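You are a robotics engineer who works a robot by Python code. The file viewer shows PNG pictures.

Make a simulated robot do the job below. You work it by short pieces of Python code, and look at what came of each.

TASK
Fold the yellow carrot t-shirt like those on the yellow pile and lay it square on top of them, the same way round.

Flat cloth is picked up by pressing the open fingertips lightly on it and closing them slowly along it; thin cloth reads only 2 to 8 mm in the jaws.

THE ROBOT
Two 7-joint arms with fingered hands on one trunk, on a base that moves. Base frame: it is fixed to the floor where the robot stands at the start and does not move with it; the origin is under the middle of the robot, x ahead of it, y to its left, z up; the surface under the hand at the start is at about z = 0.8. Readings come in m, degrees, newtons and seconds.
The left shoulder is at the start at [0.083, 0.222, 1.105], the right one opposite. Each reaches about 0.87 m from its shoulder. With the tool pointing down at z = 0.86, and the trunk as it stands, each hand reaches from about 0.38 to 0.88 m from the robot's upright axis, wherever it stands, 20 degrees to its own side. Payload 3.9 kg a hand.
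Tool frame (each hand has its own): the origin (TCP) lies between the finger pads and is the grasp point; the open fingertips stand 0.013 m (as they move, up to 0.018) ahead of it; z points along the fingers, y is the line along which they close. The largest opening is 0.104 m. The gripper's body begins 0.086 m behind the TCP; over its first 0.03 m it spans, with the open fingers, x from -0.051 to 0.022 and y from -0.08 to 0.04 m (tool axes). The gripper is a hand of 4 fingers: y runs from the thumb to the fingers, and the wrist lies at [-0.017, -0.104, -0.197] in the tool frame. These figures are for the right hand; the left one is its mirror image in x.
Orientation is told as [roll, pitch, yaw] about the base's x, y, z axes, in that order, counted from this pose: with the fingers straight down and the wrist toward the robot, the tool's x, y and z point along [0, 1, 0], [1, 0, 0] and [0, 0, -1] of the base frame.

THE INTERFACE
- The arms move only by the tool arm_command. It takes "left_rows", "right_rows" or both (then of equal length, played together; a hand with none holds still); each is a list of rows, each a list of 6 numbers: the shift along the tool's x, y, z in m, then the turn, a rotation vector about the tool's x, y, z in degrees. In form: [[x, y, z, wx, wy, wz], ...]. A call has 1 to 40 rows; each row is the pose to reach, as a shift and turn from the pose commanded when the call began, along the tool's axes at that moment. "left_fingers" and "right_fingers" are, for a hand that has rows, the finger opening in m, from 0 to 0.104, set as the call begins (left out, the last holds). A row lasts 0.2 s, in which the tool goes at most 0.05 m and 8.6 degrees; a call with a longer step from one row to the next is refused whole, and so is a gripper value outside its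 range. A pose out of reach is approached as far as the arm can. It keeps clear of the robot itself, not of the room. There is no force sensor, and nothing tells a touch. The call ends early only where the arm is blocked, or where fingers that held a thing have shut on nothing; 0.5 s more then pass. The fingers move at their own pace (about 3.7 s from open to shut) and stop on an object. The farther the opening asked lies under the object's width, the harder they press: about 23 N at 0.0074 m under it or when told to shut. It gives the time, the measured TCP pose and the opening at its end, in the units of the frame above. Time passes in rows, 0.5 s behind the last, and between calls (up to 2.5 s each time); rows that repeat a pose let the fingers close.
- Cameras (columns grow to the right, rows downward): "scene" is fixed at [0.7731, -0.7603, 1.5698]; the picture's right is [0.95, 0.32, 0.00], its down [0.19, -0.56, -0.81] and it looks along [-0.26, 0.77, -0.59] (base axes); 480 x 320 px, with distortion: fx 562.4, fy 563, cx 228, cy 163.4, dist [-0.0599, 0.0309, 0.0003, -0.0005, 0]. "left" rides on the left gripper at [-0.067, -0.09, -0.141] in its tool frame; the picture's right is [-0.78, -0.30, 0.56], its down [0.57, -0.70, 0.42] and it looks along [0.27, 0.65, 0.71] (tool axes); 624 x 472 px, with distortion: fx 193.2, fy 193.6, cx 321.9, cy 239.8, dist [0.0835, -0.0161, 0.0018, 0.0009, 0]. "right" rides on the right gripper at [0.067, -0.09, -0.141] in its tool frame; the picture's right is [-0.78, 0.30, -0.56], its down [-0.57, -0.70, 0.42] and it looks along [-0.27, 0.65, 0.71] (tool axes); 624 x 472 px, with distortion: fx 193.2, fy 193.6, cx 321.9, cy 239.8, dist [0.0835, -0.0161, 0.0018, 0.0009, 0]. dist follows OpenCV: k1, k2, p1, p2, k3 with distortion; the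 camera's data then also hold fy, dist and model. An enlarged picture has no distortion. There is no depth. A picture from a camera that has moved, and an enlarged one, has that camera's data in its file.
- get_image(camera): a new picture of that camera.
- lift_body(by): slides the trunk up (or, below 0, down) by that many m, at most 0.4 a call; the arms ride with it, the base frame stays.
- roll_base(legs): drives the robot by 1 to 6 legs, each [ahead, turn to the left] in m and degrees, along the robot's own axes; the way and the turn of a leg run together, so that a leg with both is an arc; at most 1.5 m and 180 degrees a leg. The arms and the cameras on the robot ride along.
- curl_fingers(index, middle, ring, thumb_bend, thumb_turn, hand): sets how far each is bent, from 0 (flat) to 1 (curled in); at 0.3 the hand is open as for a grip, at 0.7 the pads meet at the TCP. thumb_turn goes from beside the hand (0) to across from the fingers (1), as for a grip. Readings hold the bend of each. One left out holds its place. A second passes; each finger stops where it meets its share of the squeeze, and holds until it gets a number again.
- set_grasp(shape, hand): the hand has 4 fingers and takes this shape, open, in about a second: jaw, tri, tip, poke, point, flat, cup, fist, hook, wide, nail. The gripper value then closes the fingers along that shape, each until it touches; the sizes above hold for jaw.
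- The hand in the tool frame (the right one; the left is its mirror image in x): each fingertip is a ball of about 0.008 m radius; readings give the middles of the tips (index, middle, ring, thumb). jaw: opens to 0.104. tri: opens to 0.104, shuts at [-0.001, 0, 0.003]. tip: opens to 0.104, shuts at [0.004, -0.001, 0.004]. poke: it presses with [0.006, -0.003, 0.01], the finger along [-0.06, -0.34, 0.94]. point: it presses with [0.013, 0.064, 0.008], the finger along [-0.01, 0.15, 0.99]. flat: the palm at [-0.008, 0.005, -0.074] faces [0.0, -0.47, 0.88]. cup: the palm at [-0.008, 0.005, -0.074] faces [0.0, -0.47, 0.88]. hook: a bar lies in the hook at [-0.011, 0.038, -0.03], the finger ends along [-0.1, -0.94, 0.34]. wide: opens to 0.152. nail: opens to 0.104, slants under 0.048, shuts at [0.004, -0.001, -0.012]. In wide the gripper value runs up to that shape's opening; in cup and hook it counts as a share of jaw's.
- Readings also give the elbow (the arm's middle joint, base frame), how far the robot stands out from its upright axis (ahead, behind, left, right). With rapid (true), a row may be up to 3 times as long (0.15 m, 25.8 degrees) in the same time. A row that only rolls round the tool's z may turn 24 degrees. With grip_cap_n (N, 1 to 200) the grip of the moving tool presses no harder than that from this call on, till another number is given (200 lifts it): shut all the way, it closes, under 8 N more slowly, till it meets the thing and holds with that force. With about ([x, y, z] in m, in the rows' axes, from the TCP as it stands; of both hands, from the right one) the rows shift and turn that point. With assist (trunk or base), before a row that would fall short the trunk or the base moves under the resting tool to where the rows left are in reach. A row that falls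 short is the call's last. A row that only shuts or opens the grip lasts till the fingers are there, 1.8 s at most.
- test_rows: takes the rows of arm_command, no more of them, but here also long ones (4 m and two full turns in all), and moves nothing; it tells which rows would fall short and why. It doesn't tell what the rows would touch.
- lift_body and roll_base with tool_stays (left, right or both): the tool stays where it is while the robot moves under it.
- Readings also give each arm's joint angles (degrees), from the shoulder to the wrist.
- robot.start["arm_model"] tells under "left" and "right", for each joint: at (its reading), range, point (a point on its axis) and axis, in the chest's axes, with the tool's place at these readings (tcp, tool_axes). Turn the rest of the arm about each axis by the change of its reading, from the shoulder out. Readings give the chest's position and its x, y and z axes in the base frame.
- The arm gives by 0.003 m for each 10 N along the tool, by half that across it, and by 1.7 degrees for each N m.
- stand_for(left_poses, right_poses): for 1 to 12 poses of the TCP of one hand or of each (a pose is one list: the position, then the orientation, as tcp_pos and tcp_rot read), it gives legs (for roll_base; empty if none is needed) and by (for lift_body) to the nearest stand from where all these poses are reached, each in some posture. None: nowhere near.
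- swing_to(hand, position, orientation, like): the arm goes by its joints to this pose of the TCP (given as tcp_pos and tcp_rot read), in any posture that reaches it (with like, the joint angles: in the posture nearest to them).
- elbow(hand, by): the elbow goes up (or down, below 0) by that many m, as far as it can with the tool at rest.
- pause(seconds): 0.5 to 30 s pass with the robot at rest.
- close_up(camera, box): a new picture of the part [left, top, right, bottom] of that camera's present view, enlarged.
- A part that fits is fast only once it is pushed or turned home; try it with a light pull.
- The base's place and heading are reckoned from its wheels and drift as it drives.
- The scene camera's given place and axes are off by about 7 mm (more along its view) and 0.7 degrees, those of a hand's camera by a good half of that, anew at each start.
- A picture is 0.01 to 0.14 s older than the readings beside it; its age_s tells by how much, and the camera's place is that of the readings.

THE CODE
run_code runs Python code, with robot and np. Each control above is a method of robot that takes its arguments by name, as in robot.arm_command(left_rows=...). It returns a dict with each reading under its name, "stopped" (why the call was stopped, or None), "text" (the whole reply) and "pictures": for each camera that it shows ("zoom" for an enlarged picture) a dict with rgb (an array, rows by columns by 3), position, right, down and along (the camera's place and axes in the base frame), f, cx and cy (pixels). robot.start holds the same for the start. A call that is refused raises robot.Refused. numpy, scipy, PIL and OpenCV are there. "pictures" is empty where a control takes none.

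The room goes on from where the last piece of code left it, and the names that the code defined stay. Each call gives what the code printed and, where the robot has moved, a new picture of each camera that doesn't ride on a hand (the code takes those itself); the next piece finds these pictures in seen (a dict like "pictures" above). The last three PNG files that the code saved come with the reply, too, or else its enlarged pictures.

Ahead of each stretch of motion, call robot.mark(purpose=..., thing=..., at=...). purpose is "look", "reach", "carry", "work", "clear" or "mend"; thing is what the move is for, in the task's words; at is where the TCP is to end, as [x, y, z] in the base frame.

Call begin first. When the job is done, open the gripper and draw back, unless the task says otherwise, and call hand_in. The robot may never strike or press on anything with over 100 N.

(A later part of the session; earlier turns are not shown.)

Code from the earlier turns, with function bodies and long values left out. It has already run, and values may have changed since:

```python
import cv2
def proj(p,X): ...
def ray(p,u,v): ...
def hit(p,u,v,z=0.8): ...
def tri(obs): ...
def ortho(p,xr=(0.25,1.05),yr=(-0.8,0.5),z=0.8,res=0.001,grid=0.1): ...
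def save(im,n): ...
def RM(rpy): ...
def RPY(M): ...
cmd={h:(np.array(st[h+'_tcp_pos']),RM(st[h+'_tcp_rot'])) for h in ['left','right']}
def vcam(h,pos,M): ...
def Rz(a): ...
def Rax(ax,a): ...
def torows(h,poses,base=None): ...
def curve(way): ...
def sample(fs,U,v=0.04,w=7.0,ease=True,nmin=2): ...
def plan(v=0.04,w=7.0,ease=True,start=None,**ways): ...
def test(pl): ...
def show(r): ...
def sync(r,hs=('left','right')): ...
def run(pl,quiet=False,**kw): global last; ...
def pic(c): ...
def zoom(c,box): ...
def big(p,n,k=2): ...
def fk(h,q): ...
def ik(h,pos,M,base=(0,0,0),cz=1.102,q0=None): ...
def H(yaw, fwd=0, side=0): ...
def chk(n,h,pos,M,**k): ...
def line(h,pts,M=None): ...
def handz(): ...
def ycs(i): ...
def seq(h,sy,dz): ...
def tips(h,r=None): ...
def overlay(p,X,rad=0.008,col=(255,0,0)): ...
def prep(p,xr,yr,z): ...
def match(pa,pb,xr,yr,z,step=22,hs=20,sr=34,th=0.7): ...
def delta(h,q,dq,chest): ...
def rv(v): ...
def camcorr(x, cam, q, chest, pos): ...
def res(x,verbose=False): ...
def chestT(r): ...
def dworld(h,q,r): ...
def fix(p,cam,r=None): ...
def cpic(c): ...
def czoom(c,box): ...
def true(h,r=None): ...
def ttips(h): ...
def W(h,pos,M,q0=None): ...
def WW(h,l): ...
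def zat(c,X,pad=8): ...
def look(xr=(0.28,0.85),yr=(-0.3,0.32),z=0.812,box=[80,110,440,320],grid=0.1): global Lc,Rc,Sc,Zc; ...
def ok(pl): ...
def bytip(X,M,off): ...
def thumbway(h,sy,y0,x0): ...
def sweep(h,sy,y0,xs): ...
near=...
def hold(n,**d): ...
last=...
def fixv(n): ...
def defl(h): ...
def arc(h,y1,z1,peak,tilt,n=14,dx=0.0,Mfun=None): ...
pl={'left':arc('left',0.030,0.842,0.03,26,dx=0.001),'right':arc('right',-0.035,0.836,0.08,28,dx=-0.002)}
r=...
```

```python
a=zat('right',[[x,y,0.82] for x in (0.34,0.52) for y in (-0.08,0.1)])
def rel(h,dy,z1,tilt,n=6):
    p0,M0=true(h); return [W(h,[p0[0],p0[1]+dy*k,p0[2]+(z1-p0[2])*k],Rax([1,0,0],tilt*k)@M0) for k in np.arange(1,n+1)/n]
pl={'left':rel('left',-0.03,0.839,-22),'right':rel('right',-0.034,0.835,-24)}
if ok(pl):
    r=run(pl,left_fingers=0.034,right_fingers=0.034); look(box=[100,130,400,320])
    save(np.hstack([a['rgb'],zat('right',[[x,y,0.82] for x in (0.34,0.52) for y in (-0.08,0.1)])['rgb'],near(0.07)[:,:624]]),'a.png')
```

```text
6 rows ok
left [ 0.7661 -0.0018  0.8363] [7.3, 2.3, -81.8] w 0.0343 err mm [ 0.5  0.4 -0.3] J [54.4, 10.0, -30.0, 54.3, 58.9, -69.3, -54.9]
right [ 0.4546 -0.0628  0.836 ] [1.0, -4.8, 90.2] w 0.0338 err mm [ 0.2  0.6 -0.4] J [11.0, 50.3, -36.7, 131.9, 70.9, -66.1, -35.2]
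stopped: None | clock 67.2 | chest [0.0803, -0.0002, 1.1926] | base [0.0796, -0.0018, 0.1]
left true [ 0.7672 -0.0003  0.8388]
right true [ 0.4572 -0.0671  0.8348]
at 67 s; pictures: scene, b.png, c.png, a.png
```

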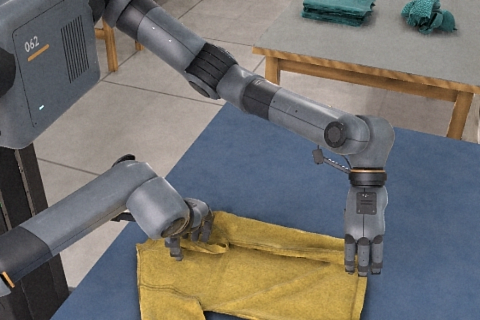

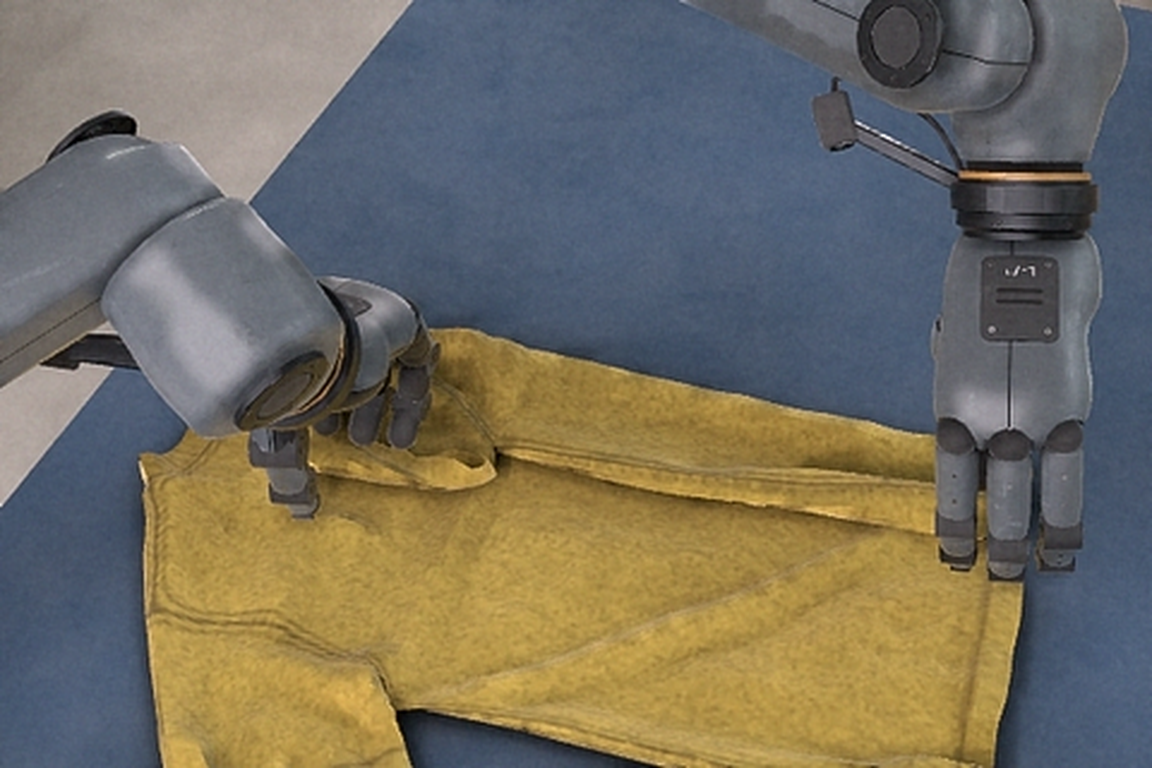

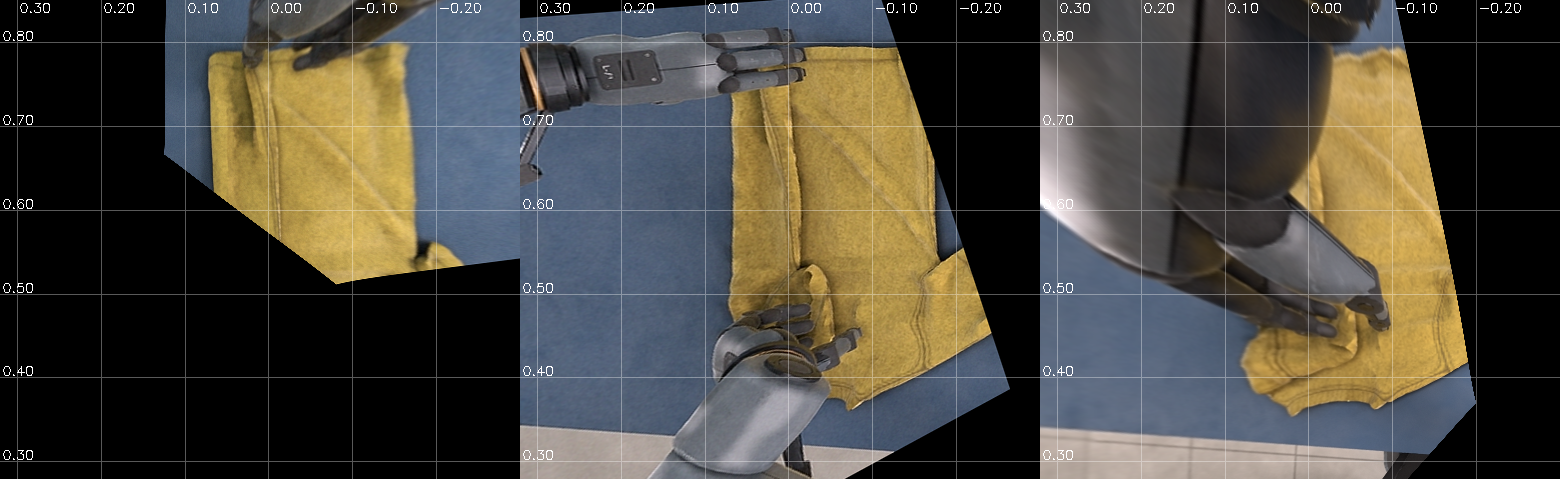

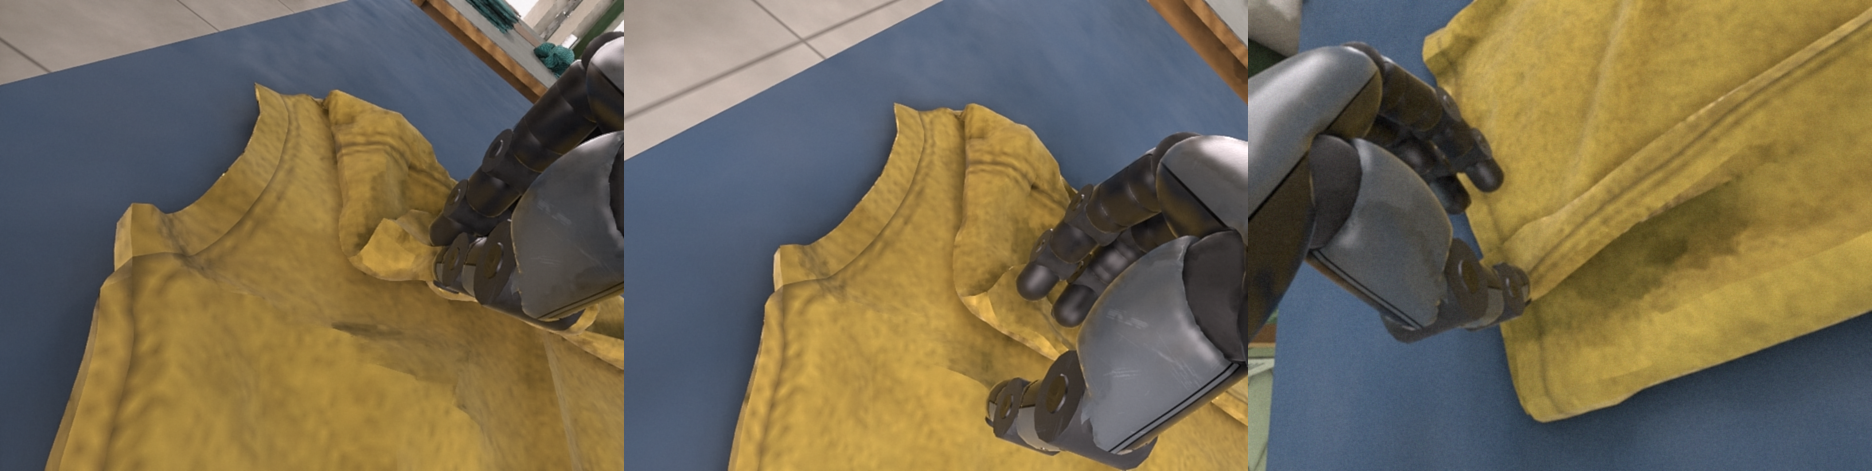

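```python
for yaw,f in ((-82,12),(-82,18),(-75,15),(-70,15)): chk(f'{yaw} {f}','left',[0.772,-0.145,0.82],H(yaw,f),base=(0.08,0,0),cz=1.192)
def wipe(h,dy,dz,n=5,dx=0):
    p0,M0=cmd[h]; return [(p0+[dx*k,dy*k,dz*min(1,k*3)],M0) for k in np.arange(1,n+1)/n]
p1={'left':wipe('left',-0.05,-0.006),'right':wipe('right',-0.05,-0.006)}
ML2=H(-78,19)
p2=plan(start={h:q[-1] for h,q in p1.items()},left=WW('left',[([0.768,-0.09,0.855],H(-80,13)),([0.765,-0.138,0.862],ML2)]),right=WW('right',[([0.462,-0.17,0.858],H(90)),([0.475,-0.24,0.87],H(90))]),v=0.03)
p3=plan(start={h:q[-1] for h,q in p2.items()},left=WW('left',[([0.772,-0.145,0.818],ML2)]),right=WW('right',[([0.475,-0.24,0.818],H(90))]),v=0.03)
ok({h:p1[h]+p2[h]+p3[h] for h in p1})
```

```text
-82 12                left   err   3.5 q [ 76  -6 -59  21  90 -44 -60] elb [0.42 0.1  1.12] wr [ 0.73 -0.04  1.01]
-82 18                left   err   0.0 q [ 68   2 -60  41  74 -40 -47] elb [0.43 0.15 1.09] wr [ 0.71 -0.04  1.01]
-75 15                left   err   0.0 q [ 67   3 -61  42  71 -39 -37] elb [0.43 0.15 1.08] wr [ 0.71 -0.04  1.01]
-70 15                left   err   0.0 q [ 65   5 -63  47  65 -37 -25] elb [0.43 0.16 1.08] wr [ 0.7  -0.04  1.  ]
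16 rows ok
at 67 s; pictures: scene
```

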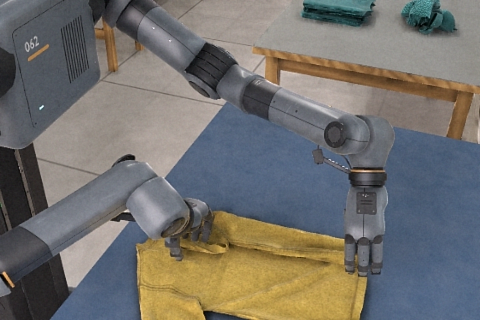

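```python
r=run(p1,quiet=True)
robot.mark(purpose='reach',thing='right side of the t-shirt: hem corner and cuff',at=[0.475,-0.24,0.82])
r=run(p2,left_fingers=0.03,right_fingers=0.031); look(box=[100,130,400,320],yr=(-0.35,0.2))
save(np.hstack([zat('left',[[x,y,0.812] for x in (0.68,0.82) for y in (-0.2,-0.08)])['rgb'],zat('right',[[x,y,0.812] for x in (0.39,0.57) for y in (-0.3,-0.15)])['rgb']]),'a.png')
```

```text
left [ 0.7643 -0.1406  0.8607] [18.9, -4.0, -78.7] w 0.0312 err mm [ 0.6 -0.6  0.1] J [56.0, 1.2, -40.8, 56.4, 46.9, -51.5, -39.2]
right [ 0.4747 -0.2345  0.8717] [1.0, -1.2, 90.3] w 0.0322 err mm [ 0.3 -0.2 -0.3] J [-1.3, 67.8, -9.3, 127.5, 97.6, -73.3, -55.7]
stopped: None | clock 70.6 | chest [0.0802, -0.0, 1.192] | base [0.0796, -0.0018, 0.1]
left true [ 0.7658 -0.1385  0.8622]
right true [ 0.4754 -0.2398  0.8698]
at 71 s; pictures: scene, b.png, c.png, a.png
```

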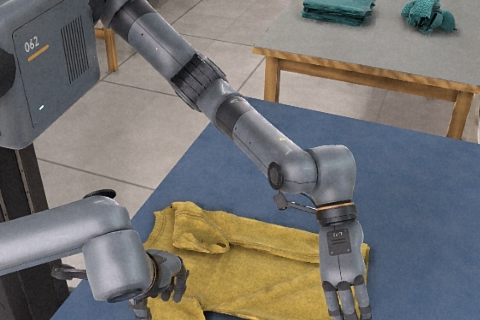

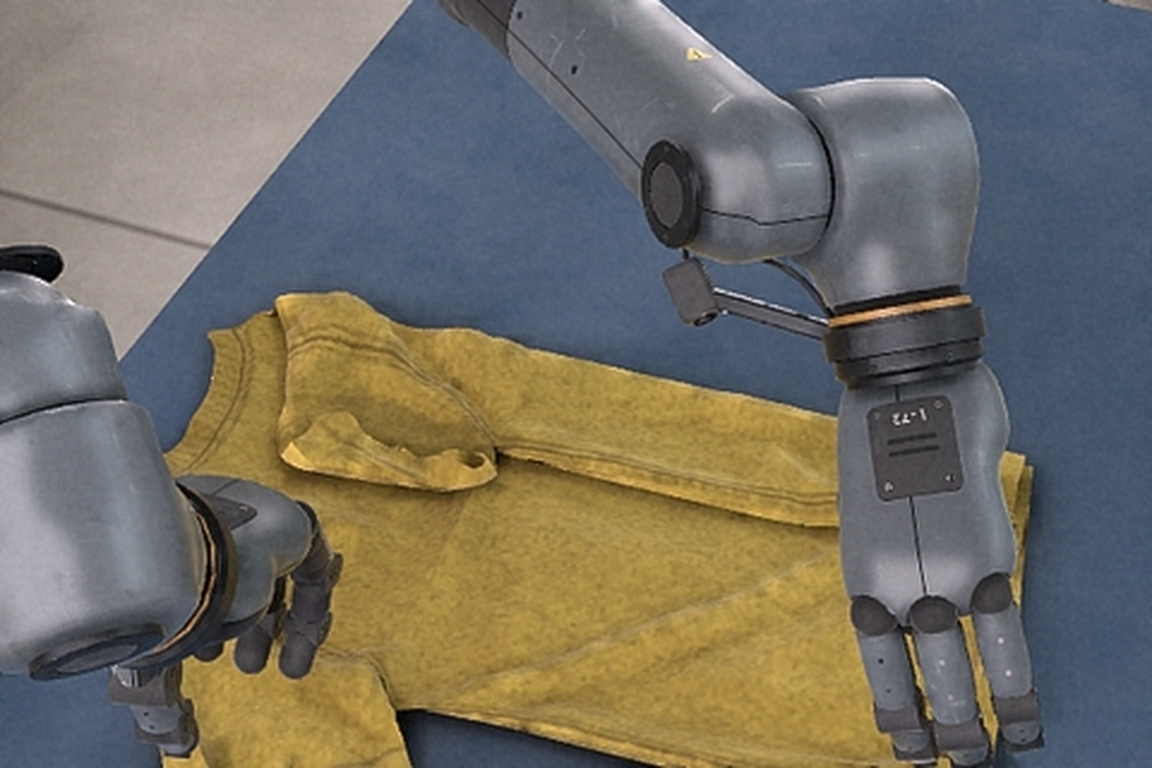

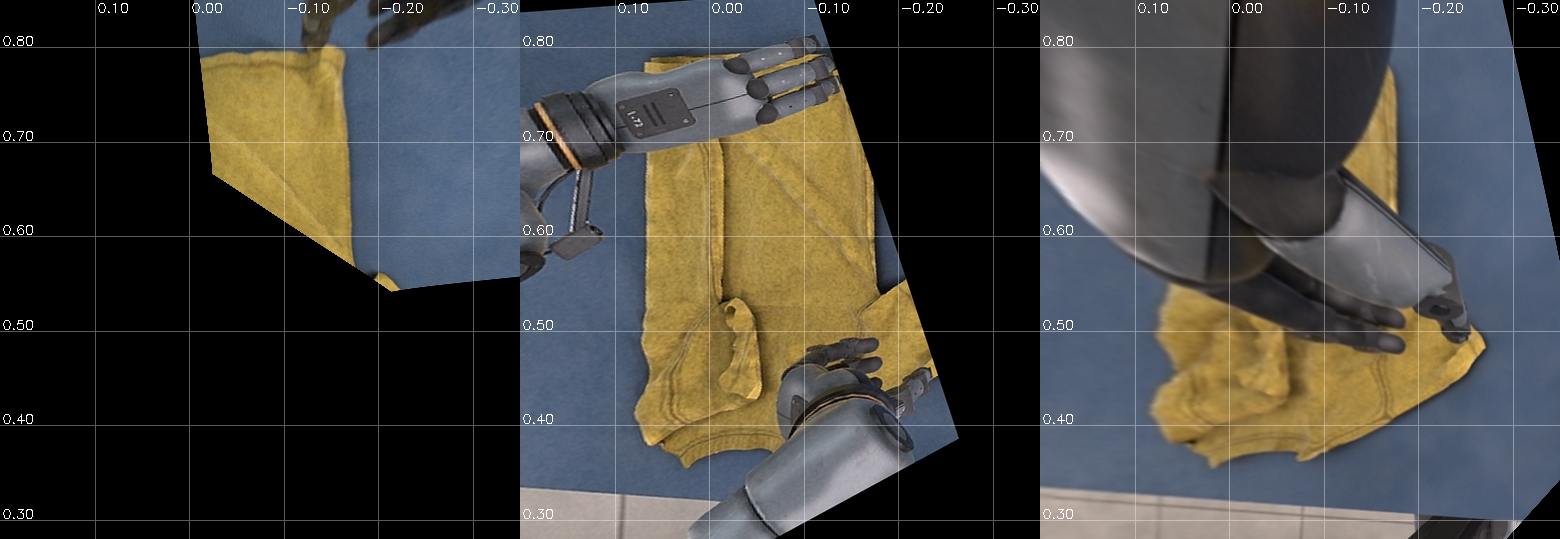

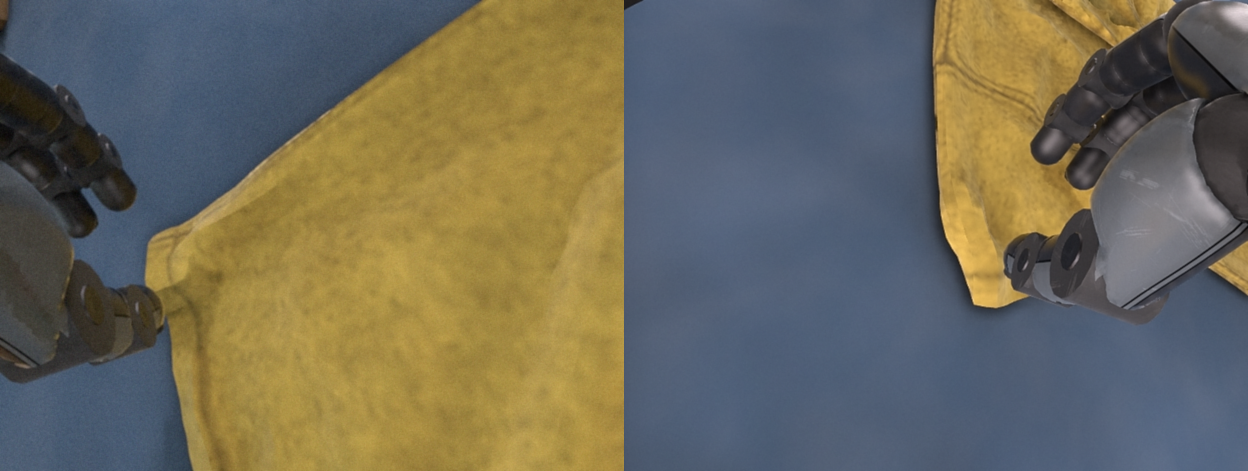

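```python
def sweepz(ps,xr,yr,z0=0.803,z1=0.86,res=0.0006,win=9):
    zs=np.arange(z0,z1,0.001); best=None
    sc=[]
    for z in zs:
        g=[]
        for p in ps:
            im=ortho(p,xr,yr,z=z,res=res,grid=0).astype(np.float32); lg=np.log(im[...,:2].mean(2)+8)
            g.append(cv2.GaussianBlur(lg,(0,0),1.2)-cv2.GaussianBlur(lg,(0,0),5))
        s=0;k=0
        for i in range(len(g)):
            for j in range(i):
                B=lambda a:cv2.GaussianBlur(a,(0,0),win)
                s=s+B(g[i]*g[j])/np.sqrt(B(g[i]**2)*B(g[j]**2)+1e-12);k+=1
        sc.append(s/k)
    sc=np.array(sc); return zs[sc.argmax(0)],sc.max(0)
def ztable(Zm,Cm,xr,yr,res=0.0006,step=0.015,th=0.45):
    ys=np.arange(yr[1]-step/2,yr[0],-step); print('      '+' '.join(f'{y*1000:4.0f}' for y in ys))
    for x in np.arange(xr[1]-step/2,xr[0],-step):
        i=int((xr[1]-x)/res); print(f'{x:.3f} '+' '.join((f'{(Zm[i,int((yr[1]-y)/res)]-0.8)*1000:4.0f}' if Cm[i,int((yr[1]-y)/res)]>th else '   .') for y in ys))
xr,yr=(0.35,0.59),(-0.10,0.11)
X=[[x,y,0.82] for x in xr for y in yr]
za,zb=zat('scene',X),zat('right',X)
Zm,Cm=sweepz([za,zb],xr,yr); ztable(Zm,Cm,xr,yr)
save(np.hstack([cv2.resize(za['rgb'],(707,471)),zb['rgb']]),'a.png')
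save(np.hstack([ortho(p,xr,yr,z=0.824,res=0.0004,grid=0.02) for p in (za,zb)]),'b.png')
```

```text
103   88   73   58   43   28   13   -2  -17  -32  -47  -62  -77  -92
0.583    .    .    .    .    .    .    .    .    .    .   54   55    .    .
0.568    .    .    .    .    .    .    .    .    .    .   55   55    .    .
0.552    .    .    8    .    .    .    .    .    .    .   57   57    .    .
0.537    .    .   10    .    .    .    .    .    .    .    .    .    .   22
0.522    .    .   17    .    .    .    .    .    .    .    .    .    .    .
0.507    .    .   16   16    .    .    .    .    .    .    .    .    .    .
0.492    .    .   17   17    .    .    .    .    .    .    .    .    .    .
0.477    .    5    4    .    .    .    .    .   36    .    .    .    .    .
0.462    .    5    5    .    .   10    .    .    .    .    .    .    .    .
0.447    .    .   17    .   10   21    .    8    .    .    .    .    .    .
0.432    .   16   16   17    .    .    .    .    .    .    .    .    .   32
0.417    .   16   16    .   12    .    .    5    3    3    3    .    .    .
0.402    .   13   12    .    .    3    4    3    3    .   57    .    .    5
0.387    .   10    9    .    3    .    .    .    .    3   56    .    .    .
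0.372    .    .    .    .   25    3    3    3    4    7    5    9    .    .
0.357    .    .    .    .    .    3    3    3    3    6    5    .    .    .
at 71 s; pictures: a.png, b.png
```

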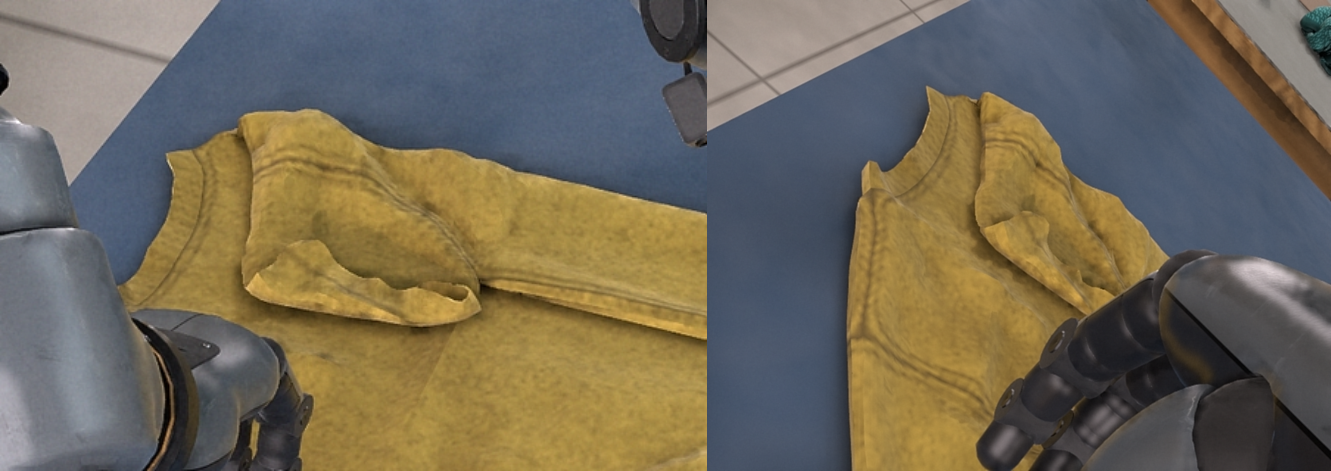

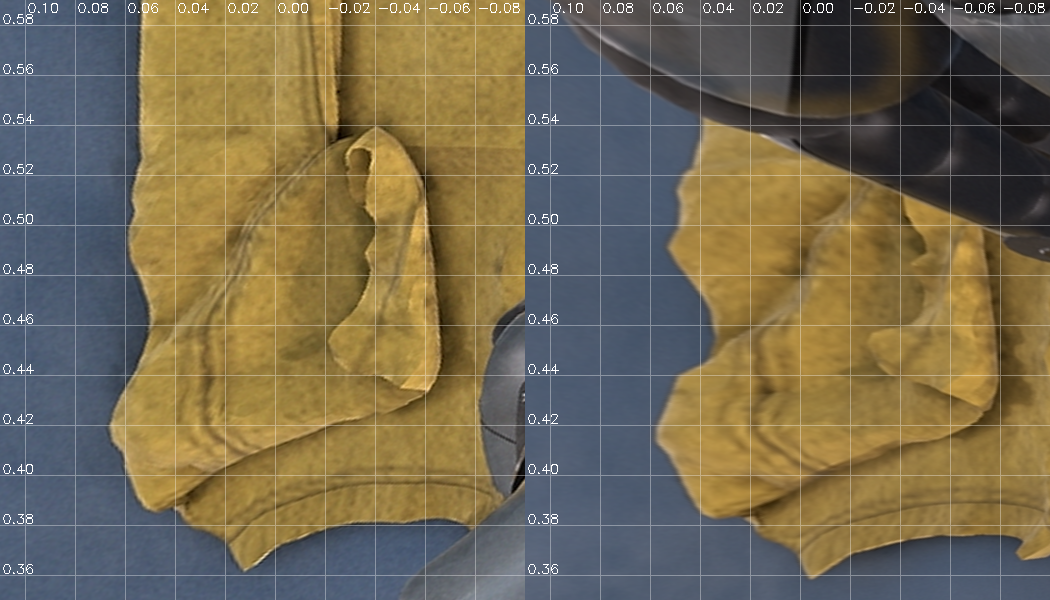

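```python
TH2=[0,-0.034,0.003]; Mw=H(90,0,9)
p1=plan(right=[W('right',*bytip([0.455,-0.06,0.872],Mw,TH2)),W('right',*bytip([0.453,-0.002,0.852],Mw,TH2)),W('right',*bytip([0.453,0.0,0.8235],Mw,TH2))],v=0.035)
p2=plan(start={'right':p1['right'][-1]},right=[W('right',*bytip([0.453,-0.088,0.8215],Mw,TH2))],v=0.015)
p3=plan(start={'right':p2['right'][-1]},right=WW('right',[([0.46,-0.12,0.856],H(90,0,5)),([0.482,-0.238,0.858],H(90))]),v=0.035)
if ok({'right':p1['right']+p2['right']+p3['right']}):
    robot.mark(purpose='mend',thing='doubled-back left cuff',at=[0.453,-0.054,0.83])
    r=run({'right':p1['right']+p2['right']},right_fingers=0.05)
    look(box=[100,130,400,320],yr=(-0.35,0.2)); save(zat('right',[[x,y,0.82] for x in (0.36,0.56) for y in (-0.13,0.08)])['rgb'],'a.png')
```

```text
27 rows ok
left [ 0.7639 -0.1399  0.8602] [18.9, -4.0, -78.7] w 0.0312 err mm [ 0.2  0.1 -0.4] J [55.7, 1.3, -40.9, 56.7, 46.8, -51.6, -39.2]
right [ 0.4511 -0.0502  0.8314] [1.0, -9.3, 90.6] w 0.049 err mm [ 0.6 -0.2 -0.1] J [11.1, 51.7, -38.5, 131.0, 74.4, -60.3, -38.1]
stopped: None | clock 74.9 | chest [0.0805, -0.0002, 1.1927] | base [0.0796, -0.0018, 0.1]
left true [ 0.7654 -0.1378  0.8617]
right true [ 0.4536 -0.0543  0.8301]
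at 75 s; pictures: scene, b.png, c.png, a.png
```

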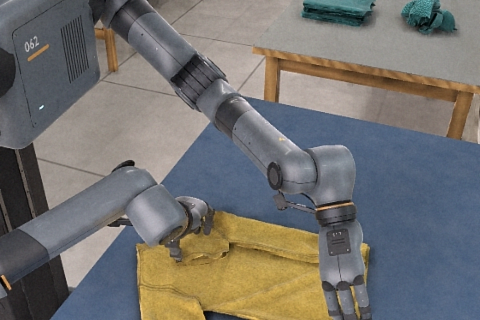

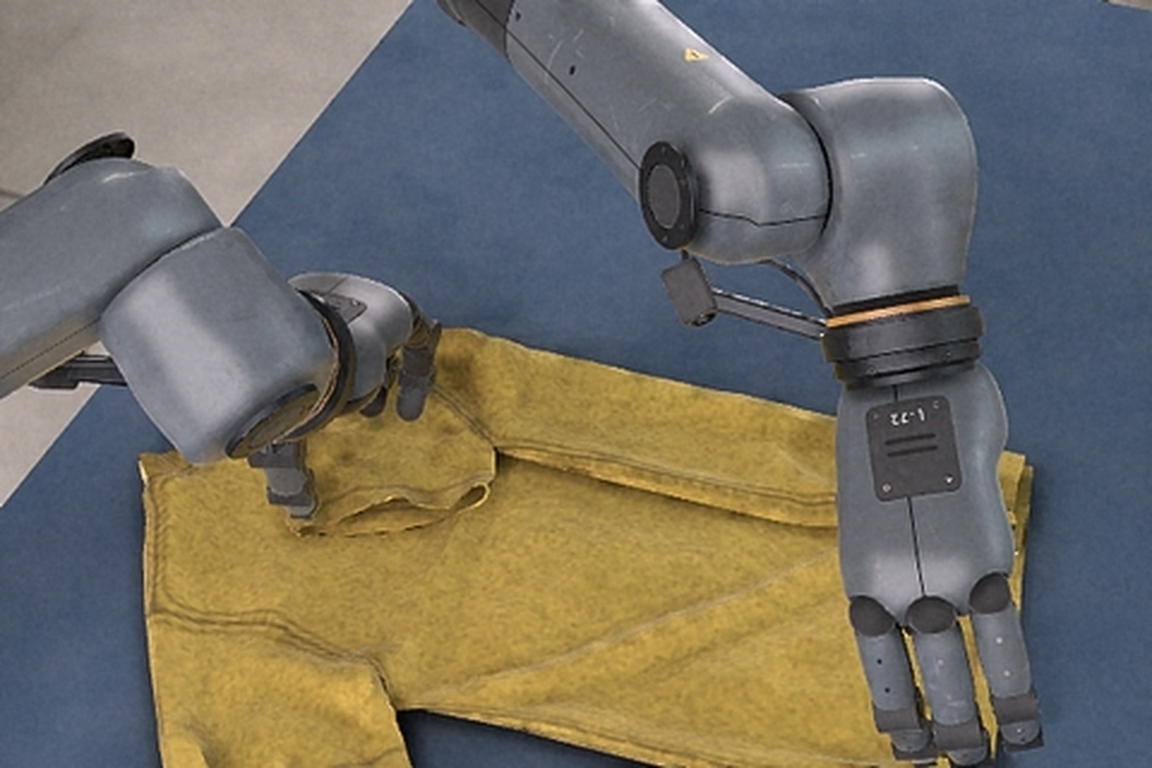

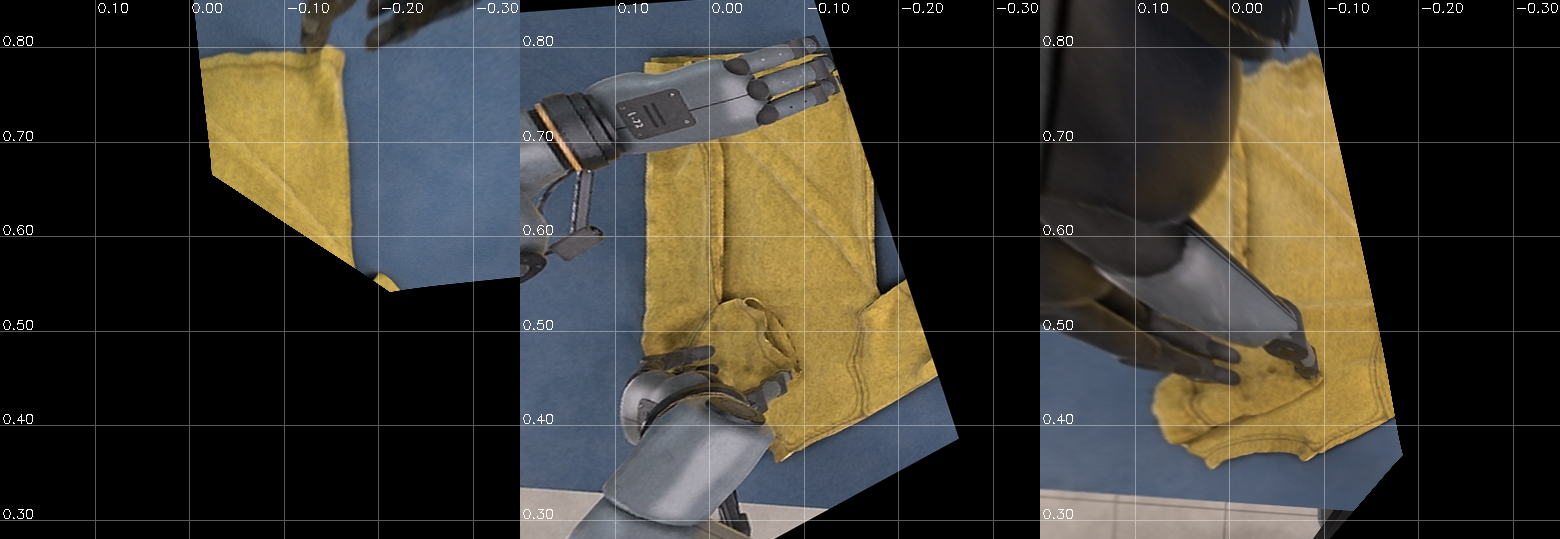

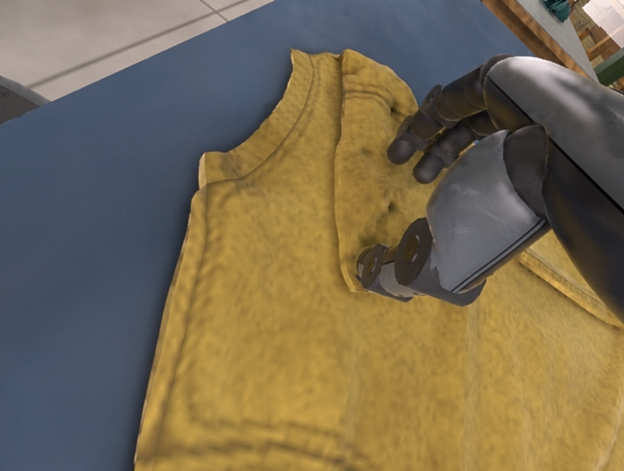

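```python
robot.mark(purpose='reach',thing='right side of the t-shirt: hem corner and cuff',at=[0.485,-0.238,0.82])
p3=plan(right=WW('right',[([0.458,-0.085,0.856],H(90,0,5)),([0.48,-0.21,0.86],H(90)),([0.484,-0.236,0.842],H(90))]),left=WW('left',[([0.768,-0.139,0.842],ML2)]),v=0.035)
if ok(p3):
    r=run(p3,right_fingers=0.031)
    zl,zr=zat('left',[[x,y,0.812] for x in (0.70,0.82) for y in (-0.19,-0.09)]),zat('right',[[x,y,0.812] for x in (0.41,0.57) for y in (-0.29,-0.17)])
    save(np.hstack([zl['rgb'],zr['rgb']]),'a.png')
    save(np.hstack([ortho(zl,(0.68,0.83),(-0.21,-0.06),z=0.812,res=0.0003,grid=0.02),ortho(zr,(0.41,0.56),(-0.30,-0.15),z=0.809,res=0.0003,grid=0.02)]),'b.png')
    print(np.round(ttips('left'),4),np.round(ttips('right'),4),sep='\n')
```

```text
8 rows ok
left [ 0.7672 -0.1414  0.84  ] [18.9, -4.0, -78.7] w 0.0312 err mm [ 0.7 -0.2 -0.5] J [56.4, -0.2, -41.3, 51.9, 48.1, -48.7, -41.6]
right [ 0.4841 -0.231   0.8432] [1.0, -1.2, 89.9] w 0.0302 err mm [ 0.6 -0.3 -0.7] J [2.3, 68.4, -16.8, 124.1, 96.2, -68.8, -57.2]
stopped: None | clock 76.9 | chest [0.0805, -0.0001, 1.1914] | base [0.0796, -0.0018, 0.1]
Traceback (most recent call last):
  File "code48", line 7, in <module>
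    save(np.hstack([ortho(zl,(0.68,0.83),(-0.21,-0.06),z=0.812,res=0.0003,grid=0.02),ortho(zr,(0.41,0.56),(-0.30,-0.15),z=0.809,res=0.0003,grid=0.02)]),'b.png')
         ~~~~~~~~~^^^^^^^^^^^^^^^^^^^^^^^^^^^^^^^^^^^^^^^^^^^^^^^^^^^^^^^^^^^^^^^^^^^^^^^^^^^^^^^^^^^^^^^^^^^^^^^^^^^^^^^^^^^^^^^^^^^^^^^^^^^^^^^^^^^^^
ValueError: all the input array dimensions except for the concatenation axis must match exactly, but along dimension 0, the array at index 0 has size 500 and the array at index 1 has size 501
at 77 s; pictures: scene, a.png
```

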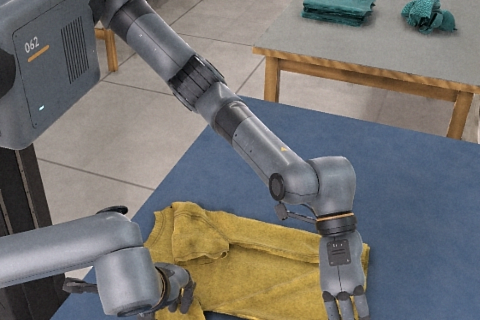

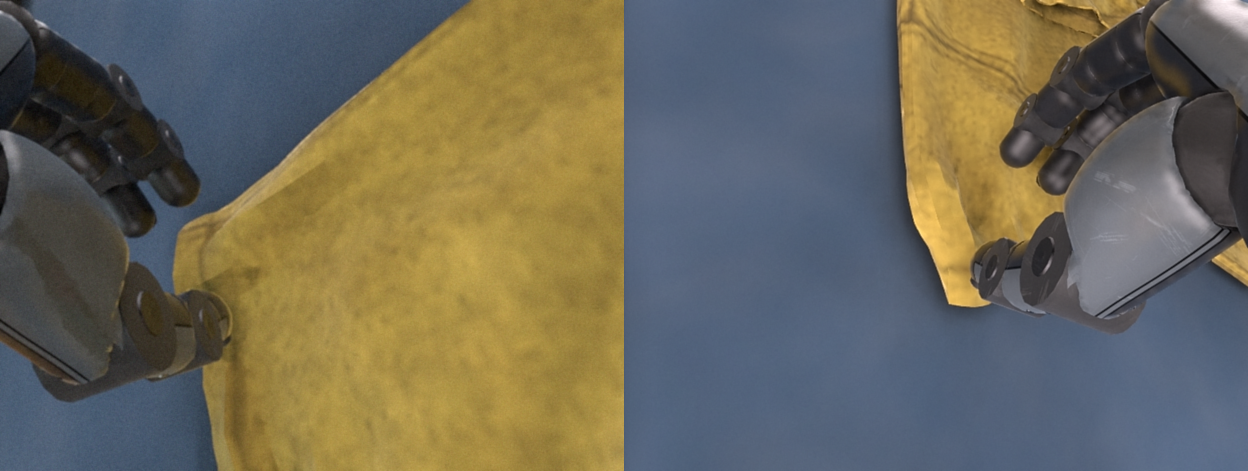

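```python
def hcat(l):
    hh=min(i.shape[0] for i in l); return np.hstack([i[:hh] for i in l])
def ot(p,xr,yr,z,X,res=0.0003):
    im=ortho(p,xr,yr,z=z,res=res,grid=0.02)
    for x in X: cv2.circle(im,(int((yr[1]-x[1])/res),int((xr[1]-x[0])/res)),int(0.004/res),(255,0,0),1,cv2.LINE_AA)
    return im
save(hcat([ot(zl,(0.68,0.83),(-0.21,-0.06),0.812,ttips('left')),ot(zr,(0.41,0.56),(-0.30,-0.15),0.811,ttips('right'))]),'b.png')
print(np.round(ttips('left'),4),np.round(ttips('right'),4),sep='\n')
```

```text
[[ 0.7669 -0.1635  0.8354]
 [ 0.7846 -0.16    0.8427]
 [ 0.8025 -0.1554  0.8527]
 [ 0.7656 -0.115   0.8371]]
[[ 0.4757 -0.2114  0.8382]
 [ 0.4955 -0.2131  0.839 ]
 [ 0.5166 -0.2122  0.8417]
 [ 0.4845 -0.2599  0.8387]]
at 77 s; pictures: b.png
```

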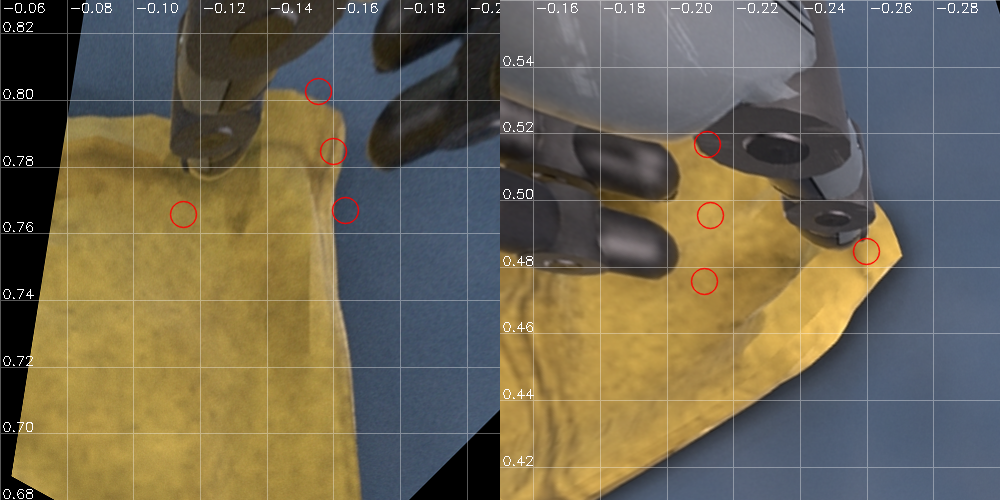

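```python
dR=0.8155-true('right')[0][2]
pl=plan(left=[(cmd['left'][0]+[0.004,0.006,-0.0215],cmd['left'][1])],right=[(cmd['right'][0]+[0.003,0,dR],cmd['right'][1])],v=0.012)
r=run(pl); save(near(),'a.png'); print(np.round(ttips('left'),4),np.round(ttips('right'),4),sep='\n')
```

```text
left [ 0.7705 -0.1359  0.8198] [18.9, -4.0, -78.8] w 0.0312 err mm [ 0.  -0.7  0.8] J [56.5, -1.1, -41.3, 47.7, 50.0, -45.9, -44.9]
right [ 0.4866 -0.2302  0.818 ] [1.0, -1.2, 89.9] w 0.0302 err mm [ 0.1  0.5 -0.1] J [3.0, 66.1, -20.2, 121.3, 93.6, -67.6, -59.1]
stopped: None | clock 77.9 | chest [0.0803, -0.0001, 1.1915] | base [0.0796, -0.0018, 0.1]
[[ 0.7703 -0.158   0.8152]
 [ 0.7879 -0.1545  0.8225]
 [ 0.8058 -0.15    0.8326]
 [ 0.769  -0.1094  0.817 ]]
[[ 0.4777 -0.2125  0.8121]
 [ 0.4978 -0.2125  0.8138]
 [ 0.5189 -0.2115  0.8165]
 [ 0.4868 -0.2592  0.8135]]
at 78 s; pictures: scene, a.png
```

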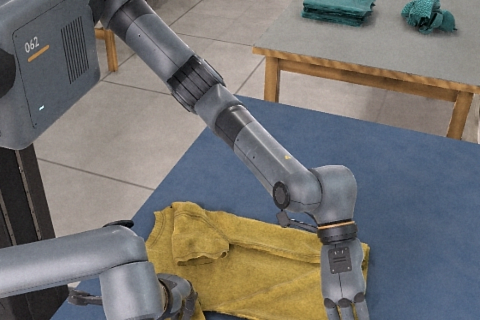

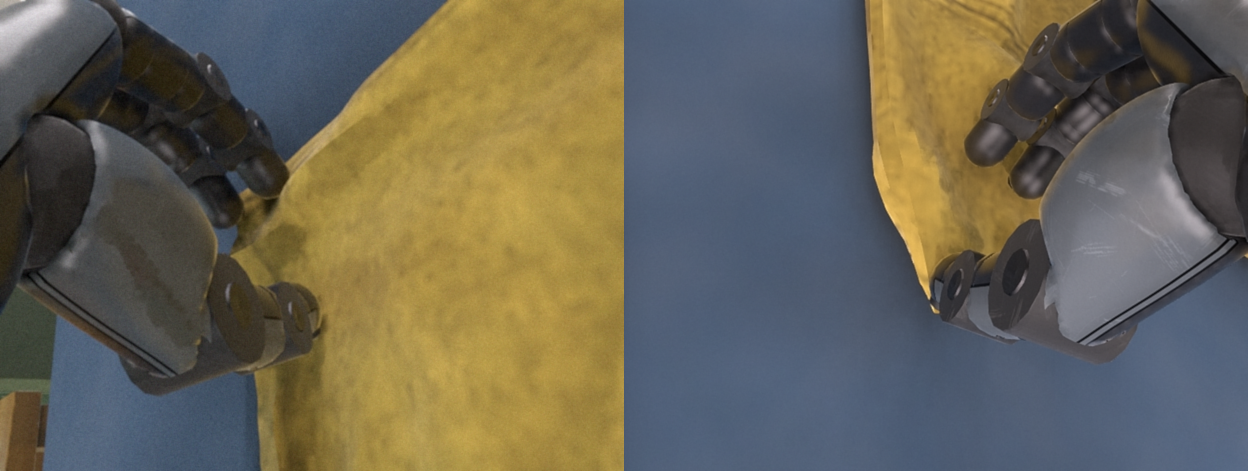

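```python
pL,ML=cmd['left']; pR,MR=cmd['right']
pl={'left':[(pL+[0,0.007*k,-0.0012],ML) for k in (0.3,0.55,0.8,1,1,1)],'right':[(pR+[0,0.004*k,-0.0027],MR) for k in (0.3,0.55,0.8,1,1,1)]}
r=run(pl,left_fingers=0.0,right_fingers=0.0); print(r['left_fingertips'],r['right_fingertips'])
look(box=[100,130,400,320],yr=(-0.35,0.2)); save(near(),'a.png')
```

```text
left [ 0.7703 -0.1285  0.8197] [18.9, -4.1, -78.8] w 0.0 err mm [-0.2 -0.3  1.9] J [55.6, -0.1, -41.1, 49.3, 50.0, -46.5, -45.1]
right [ 0.4871 -0.2264  0.8177] [0.8, -0.9, 89.9] w 0.0 err mm [0.6 0.3 2.3] J [3.4, 65.7, -20.9, 121.5, 92.7, -67.5, -58.4]
stopped: None | clock 79.6 | chest [0.0791, -0.0001, 1.1915] | base [0.0796, -0.0018, 0.1]
[[-0.0075, 0.0039, 0.0045], [0.0107, 0.0031, 0.0054], [0.0295, -0.0009, 0.0007], [0.0001, -0.0128, 0.004]] [[0.0071, 0.0018, 0.0041], [-0.0111, 0.0023, 0.0038], [-0.0301, 0.0029, 0.0004], [-0.0008, -0.012, 0.004]]
left true [ 0.772  -0.1264  0.8213]
right true [ 0.4876 -0.2317  0.8158]
at 80 s; pictures: scene, b.png, c.png, a.png
```

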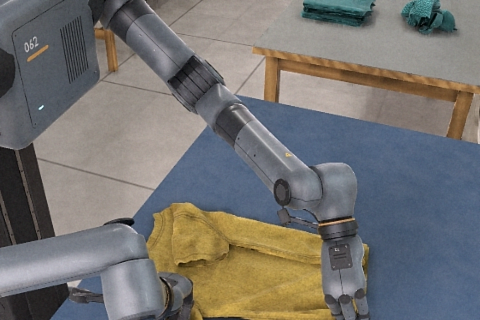

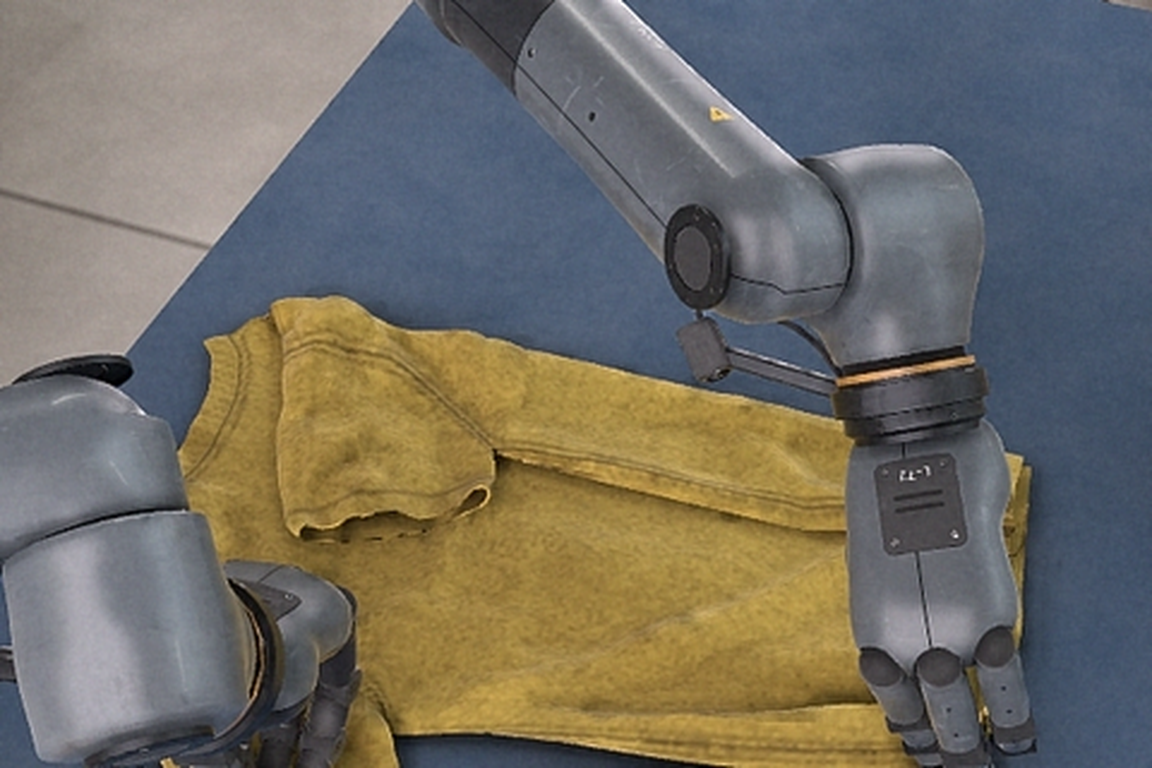

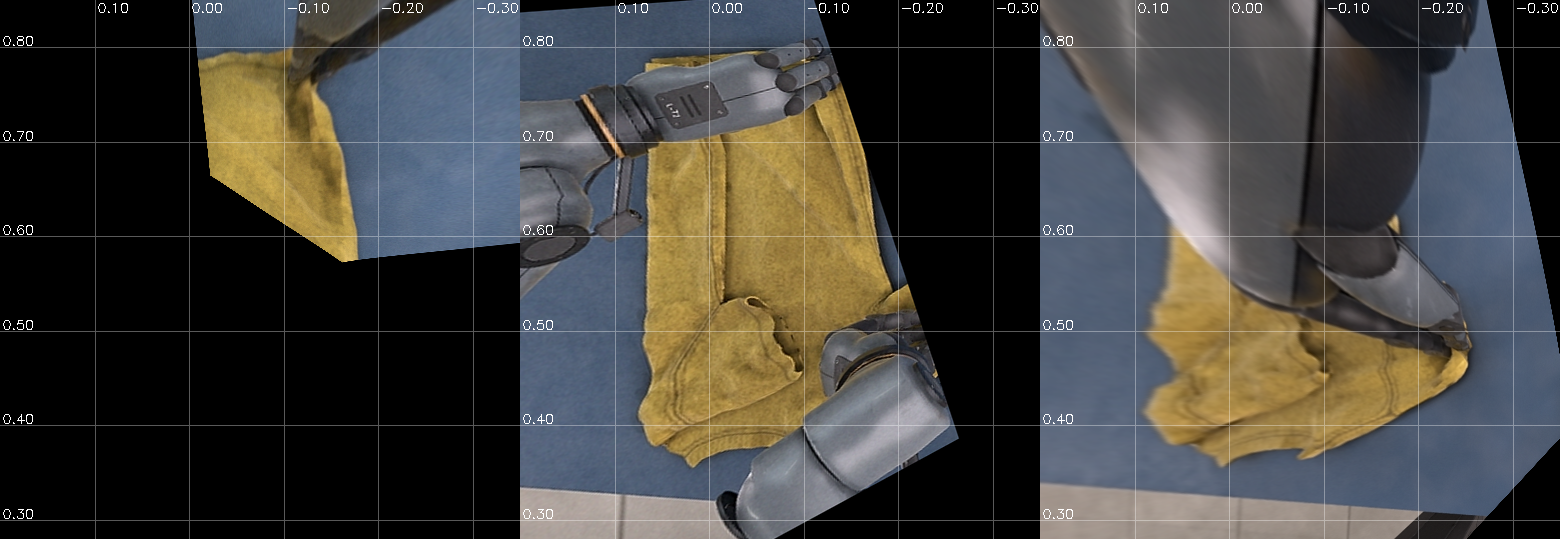

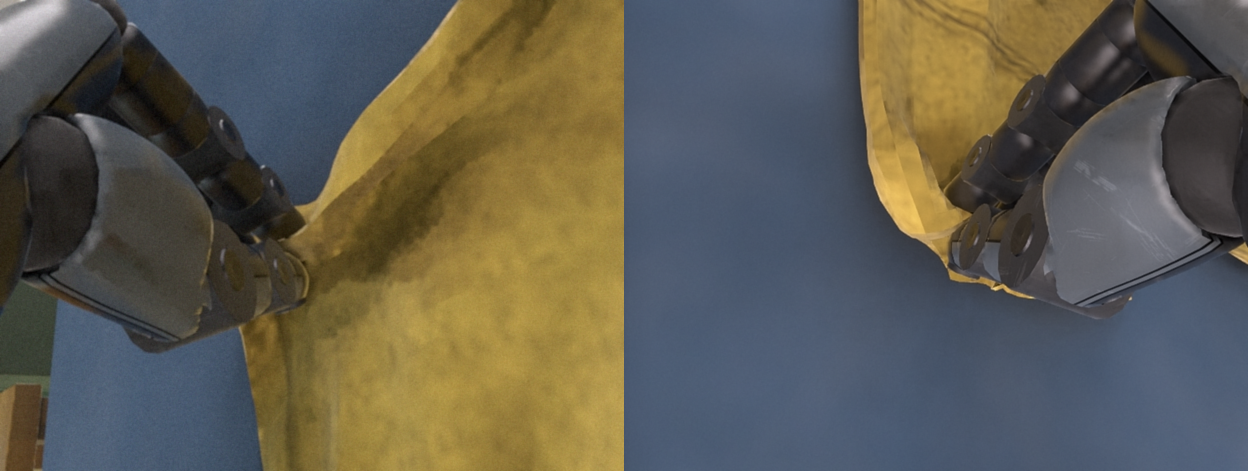

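```python
pl={'left':arc('left',-0.090,0.834,0.012,-24,dx=0.001),'right':arc('right',-0.024,0.843,0.082,-26,dx=-0.003)}
if ok(pl):
    robot.mark(purpose='work',thing='right side of the t-shirt: fold it over the back',at=[0.485,-0.024,0.843])
    r=run(pl); look(box=[100,170,400,320],yr=(-0.25,0.15),grid=0.05)
```

```text
14 rows ok
left [ 0.7721 -0.0912  0.8319] [13.7, -27.7, -77.2] w 0.0 err mm [ 0.2  0.1 -0.3] J [44.7, 9.2, -30.7, 60.4, 77.4, -41.4, -65.7]
right [ 0.4825 -0.0206  0.8434] [1.0, 26.2, 90.8] w 0.0 err mm [ 0.6  0.9 -0.1] J [43.7, 37.6, -62.4, 120.6, 59.0, -87.8, -8.5]
stopped: None | clock 83.5 | chest [0.0802, -0.0001, 1.1916] | base [0.0796, -0.0018, 0.1]
left true [ 0.7735 -0.0899  0.8338]
right true [ 0.4852 -0.022   0.8432]
at 83 s; pictures: scene, a.png, b.png, c.png
```

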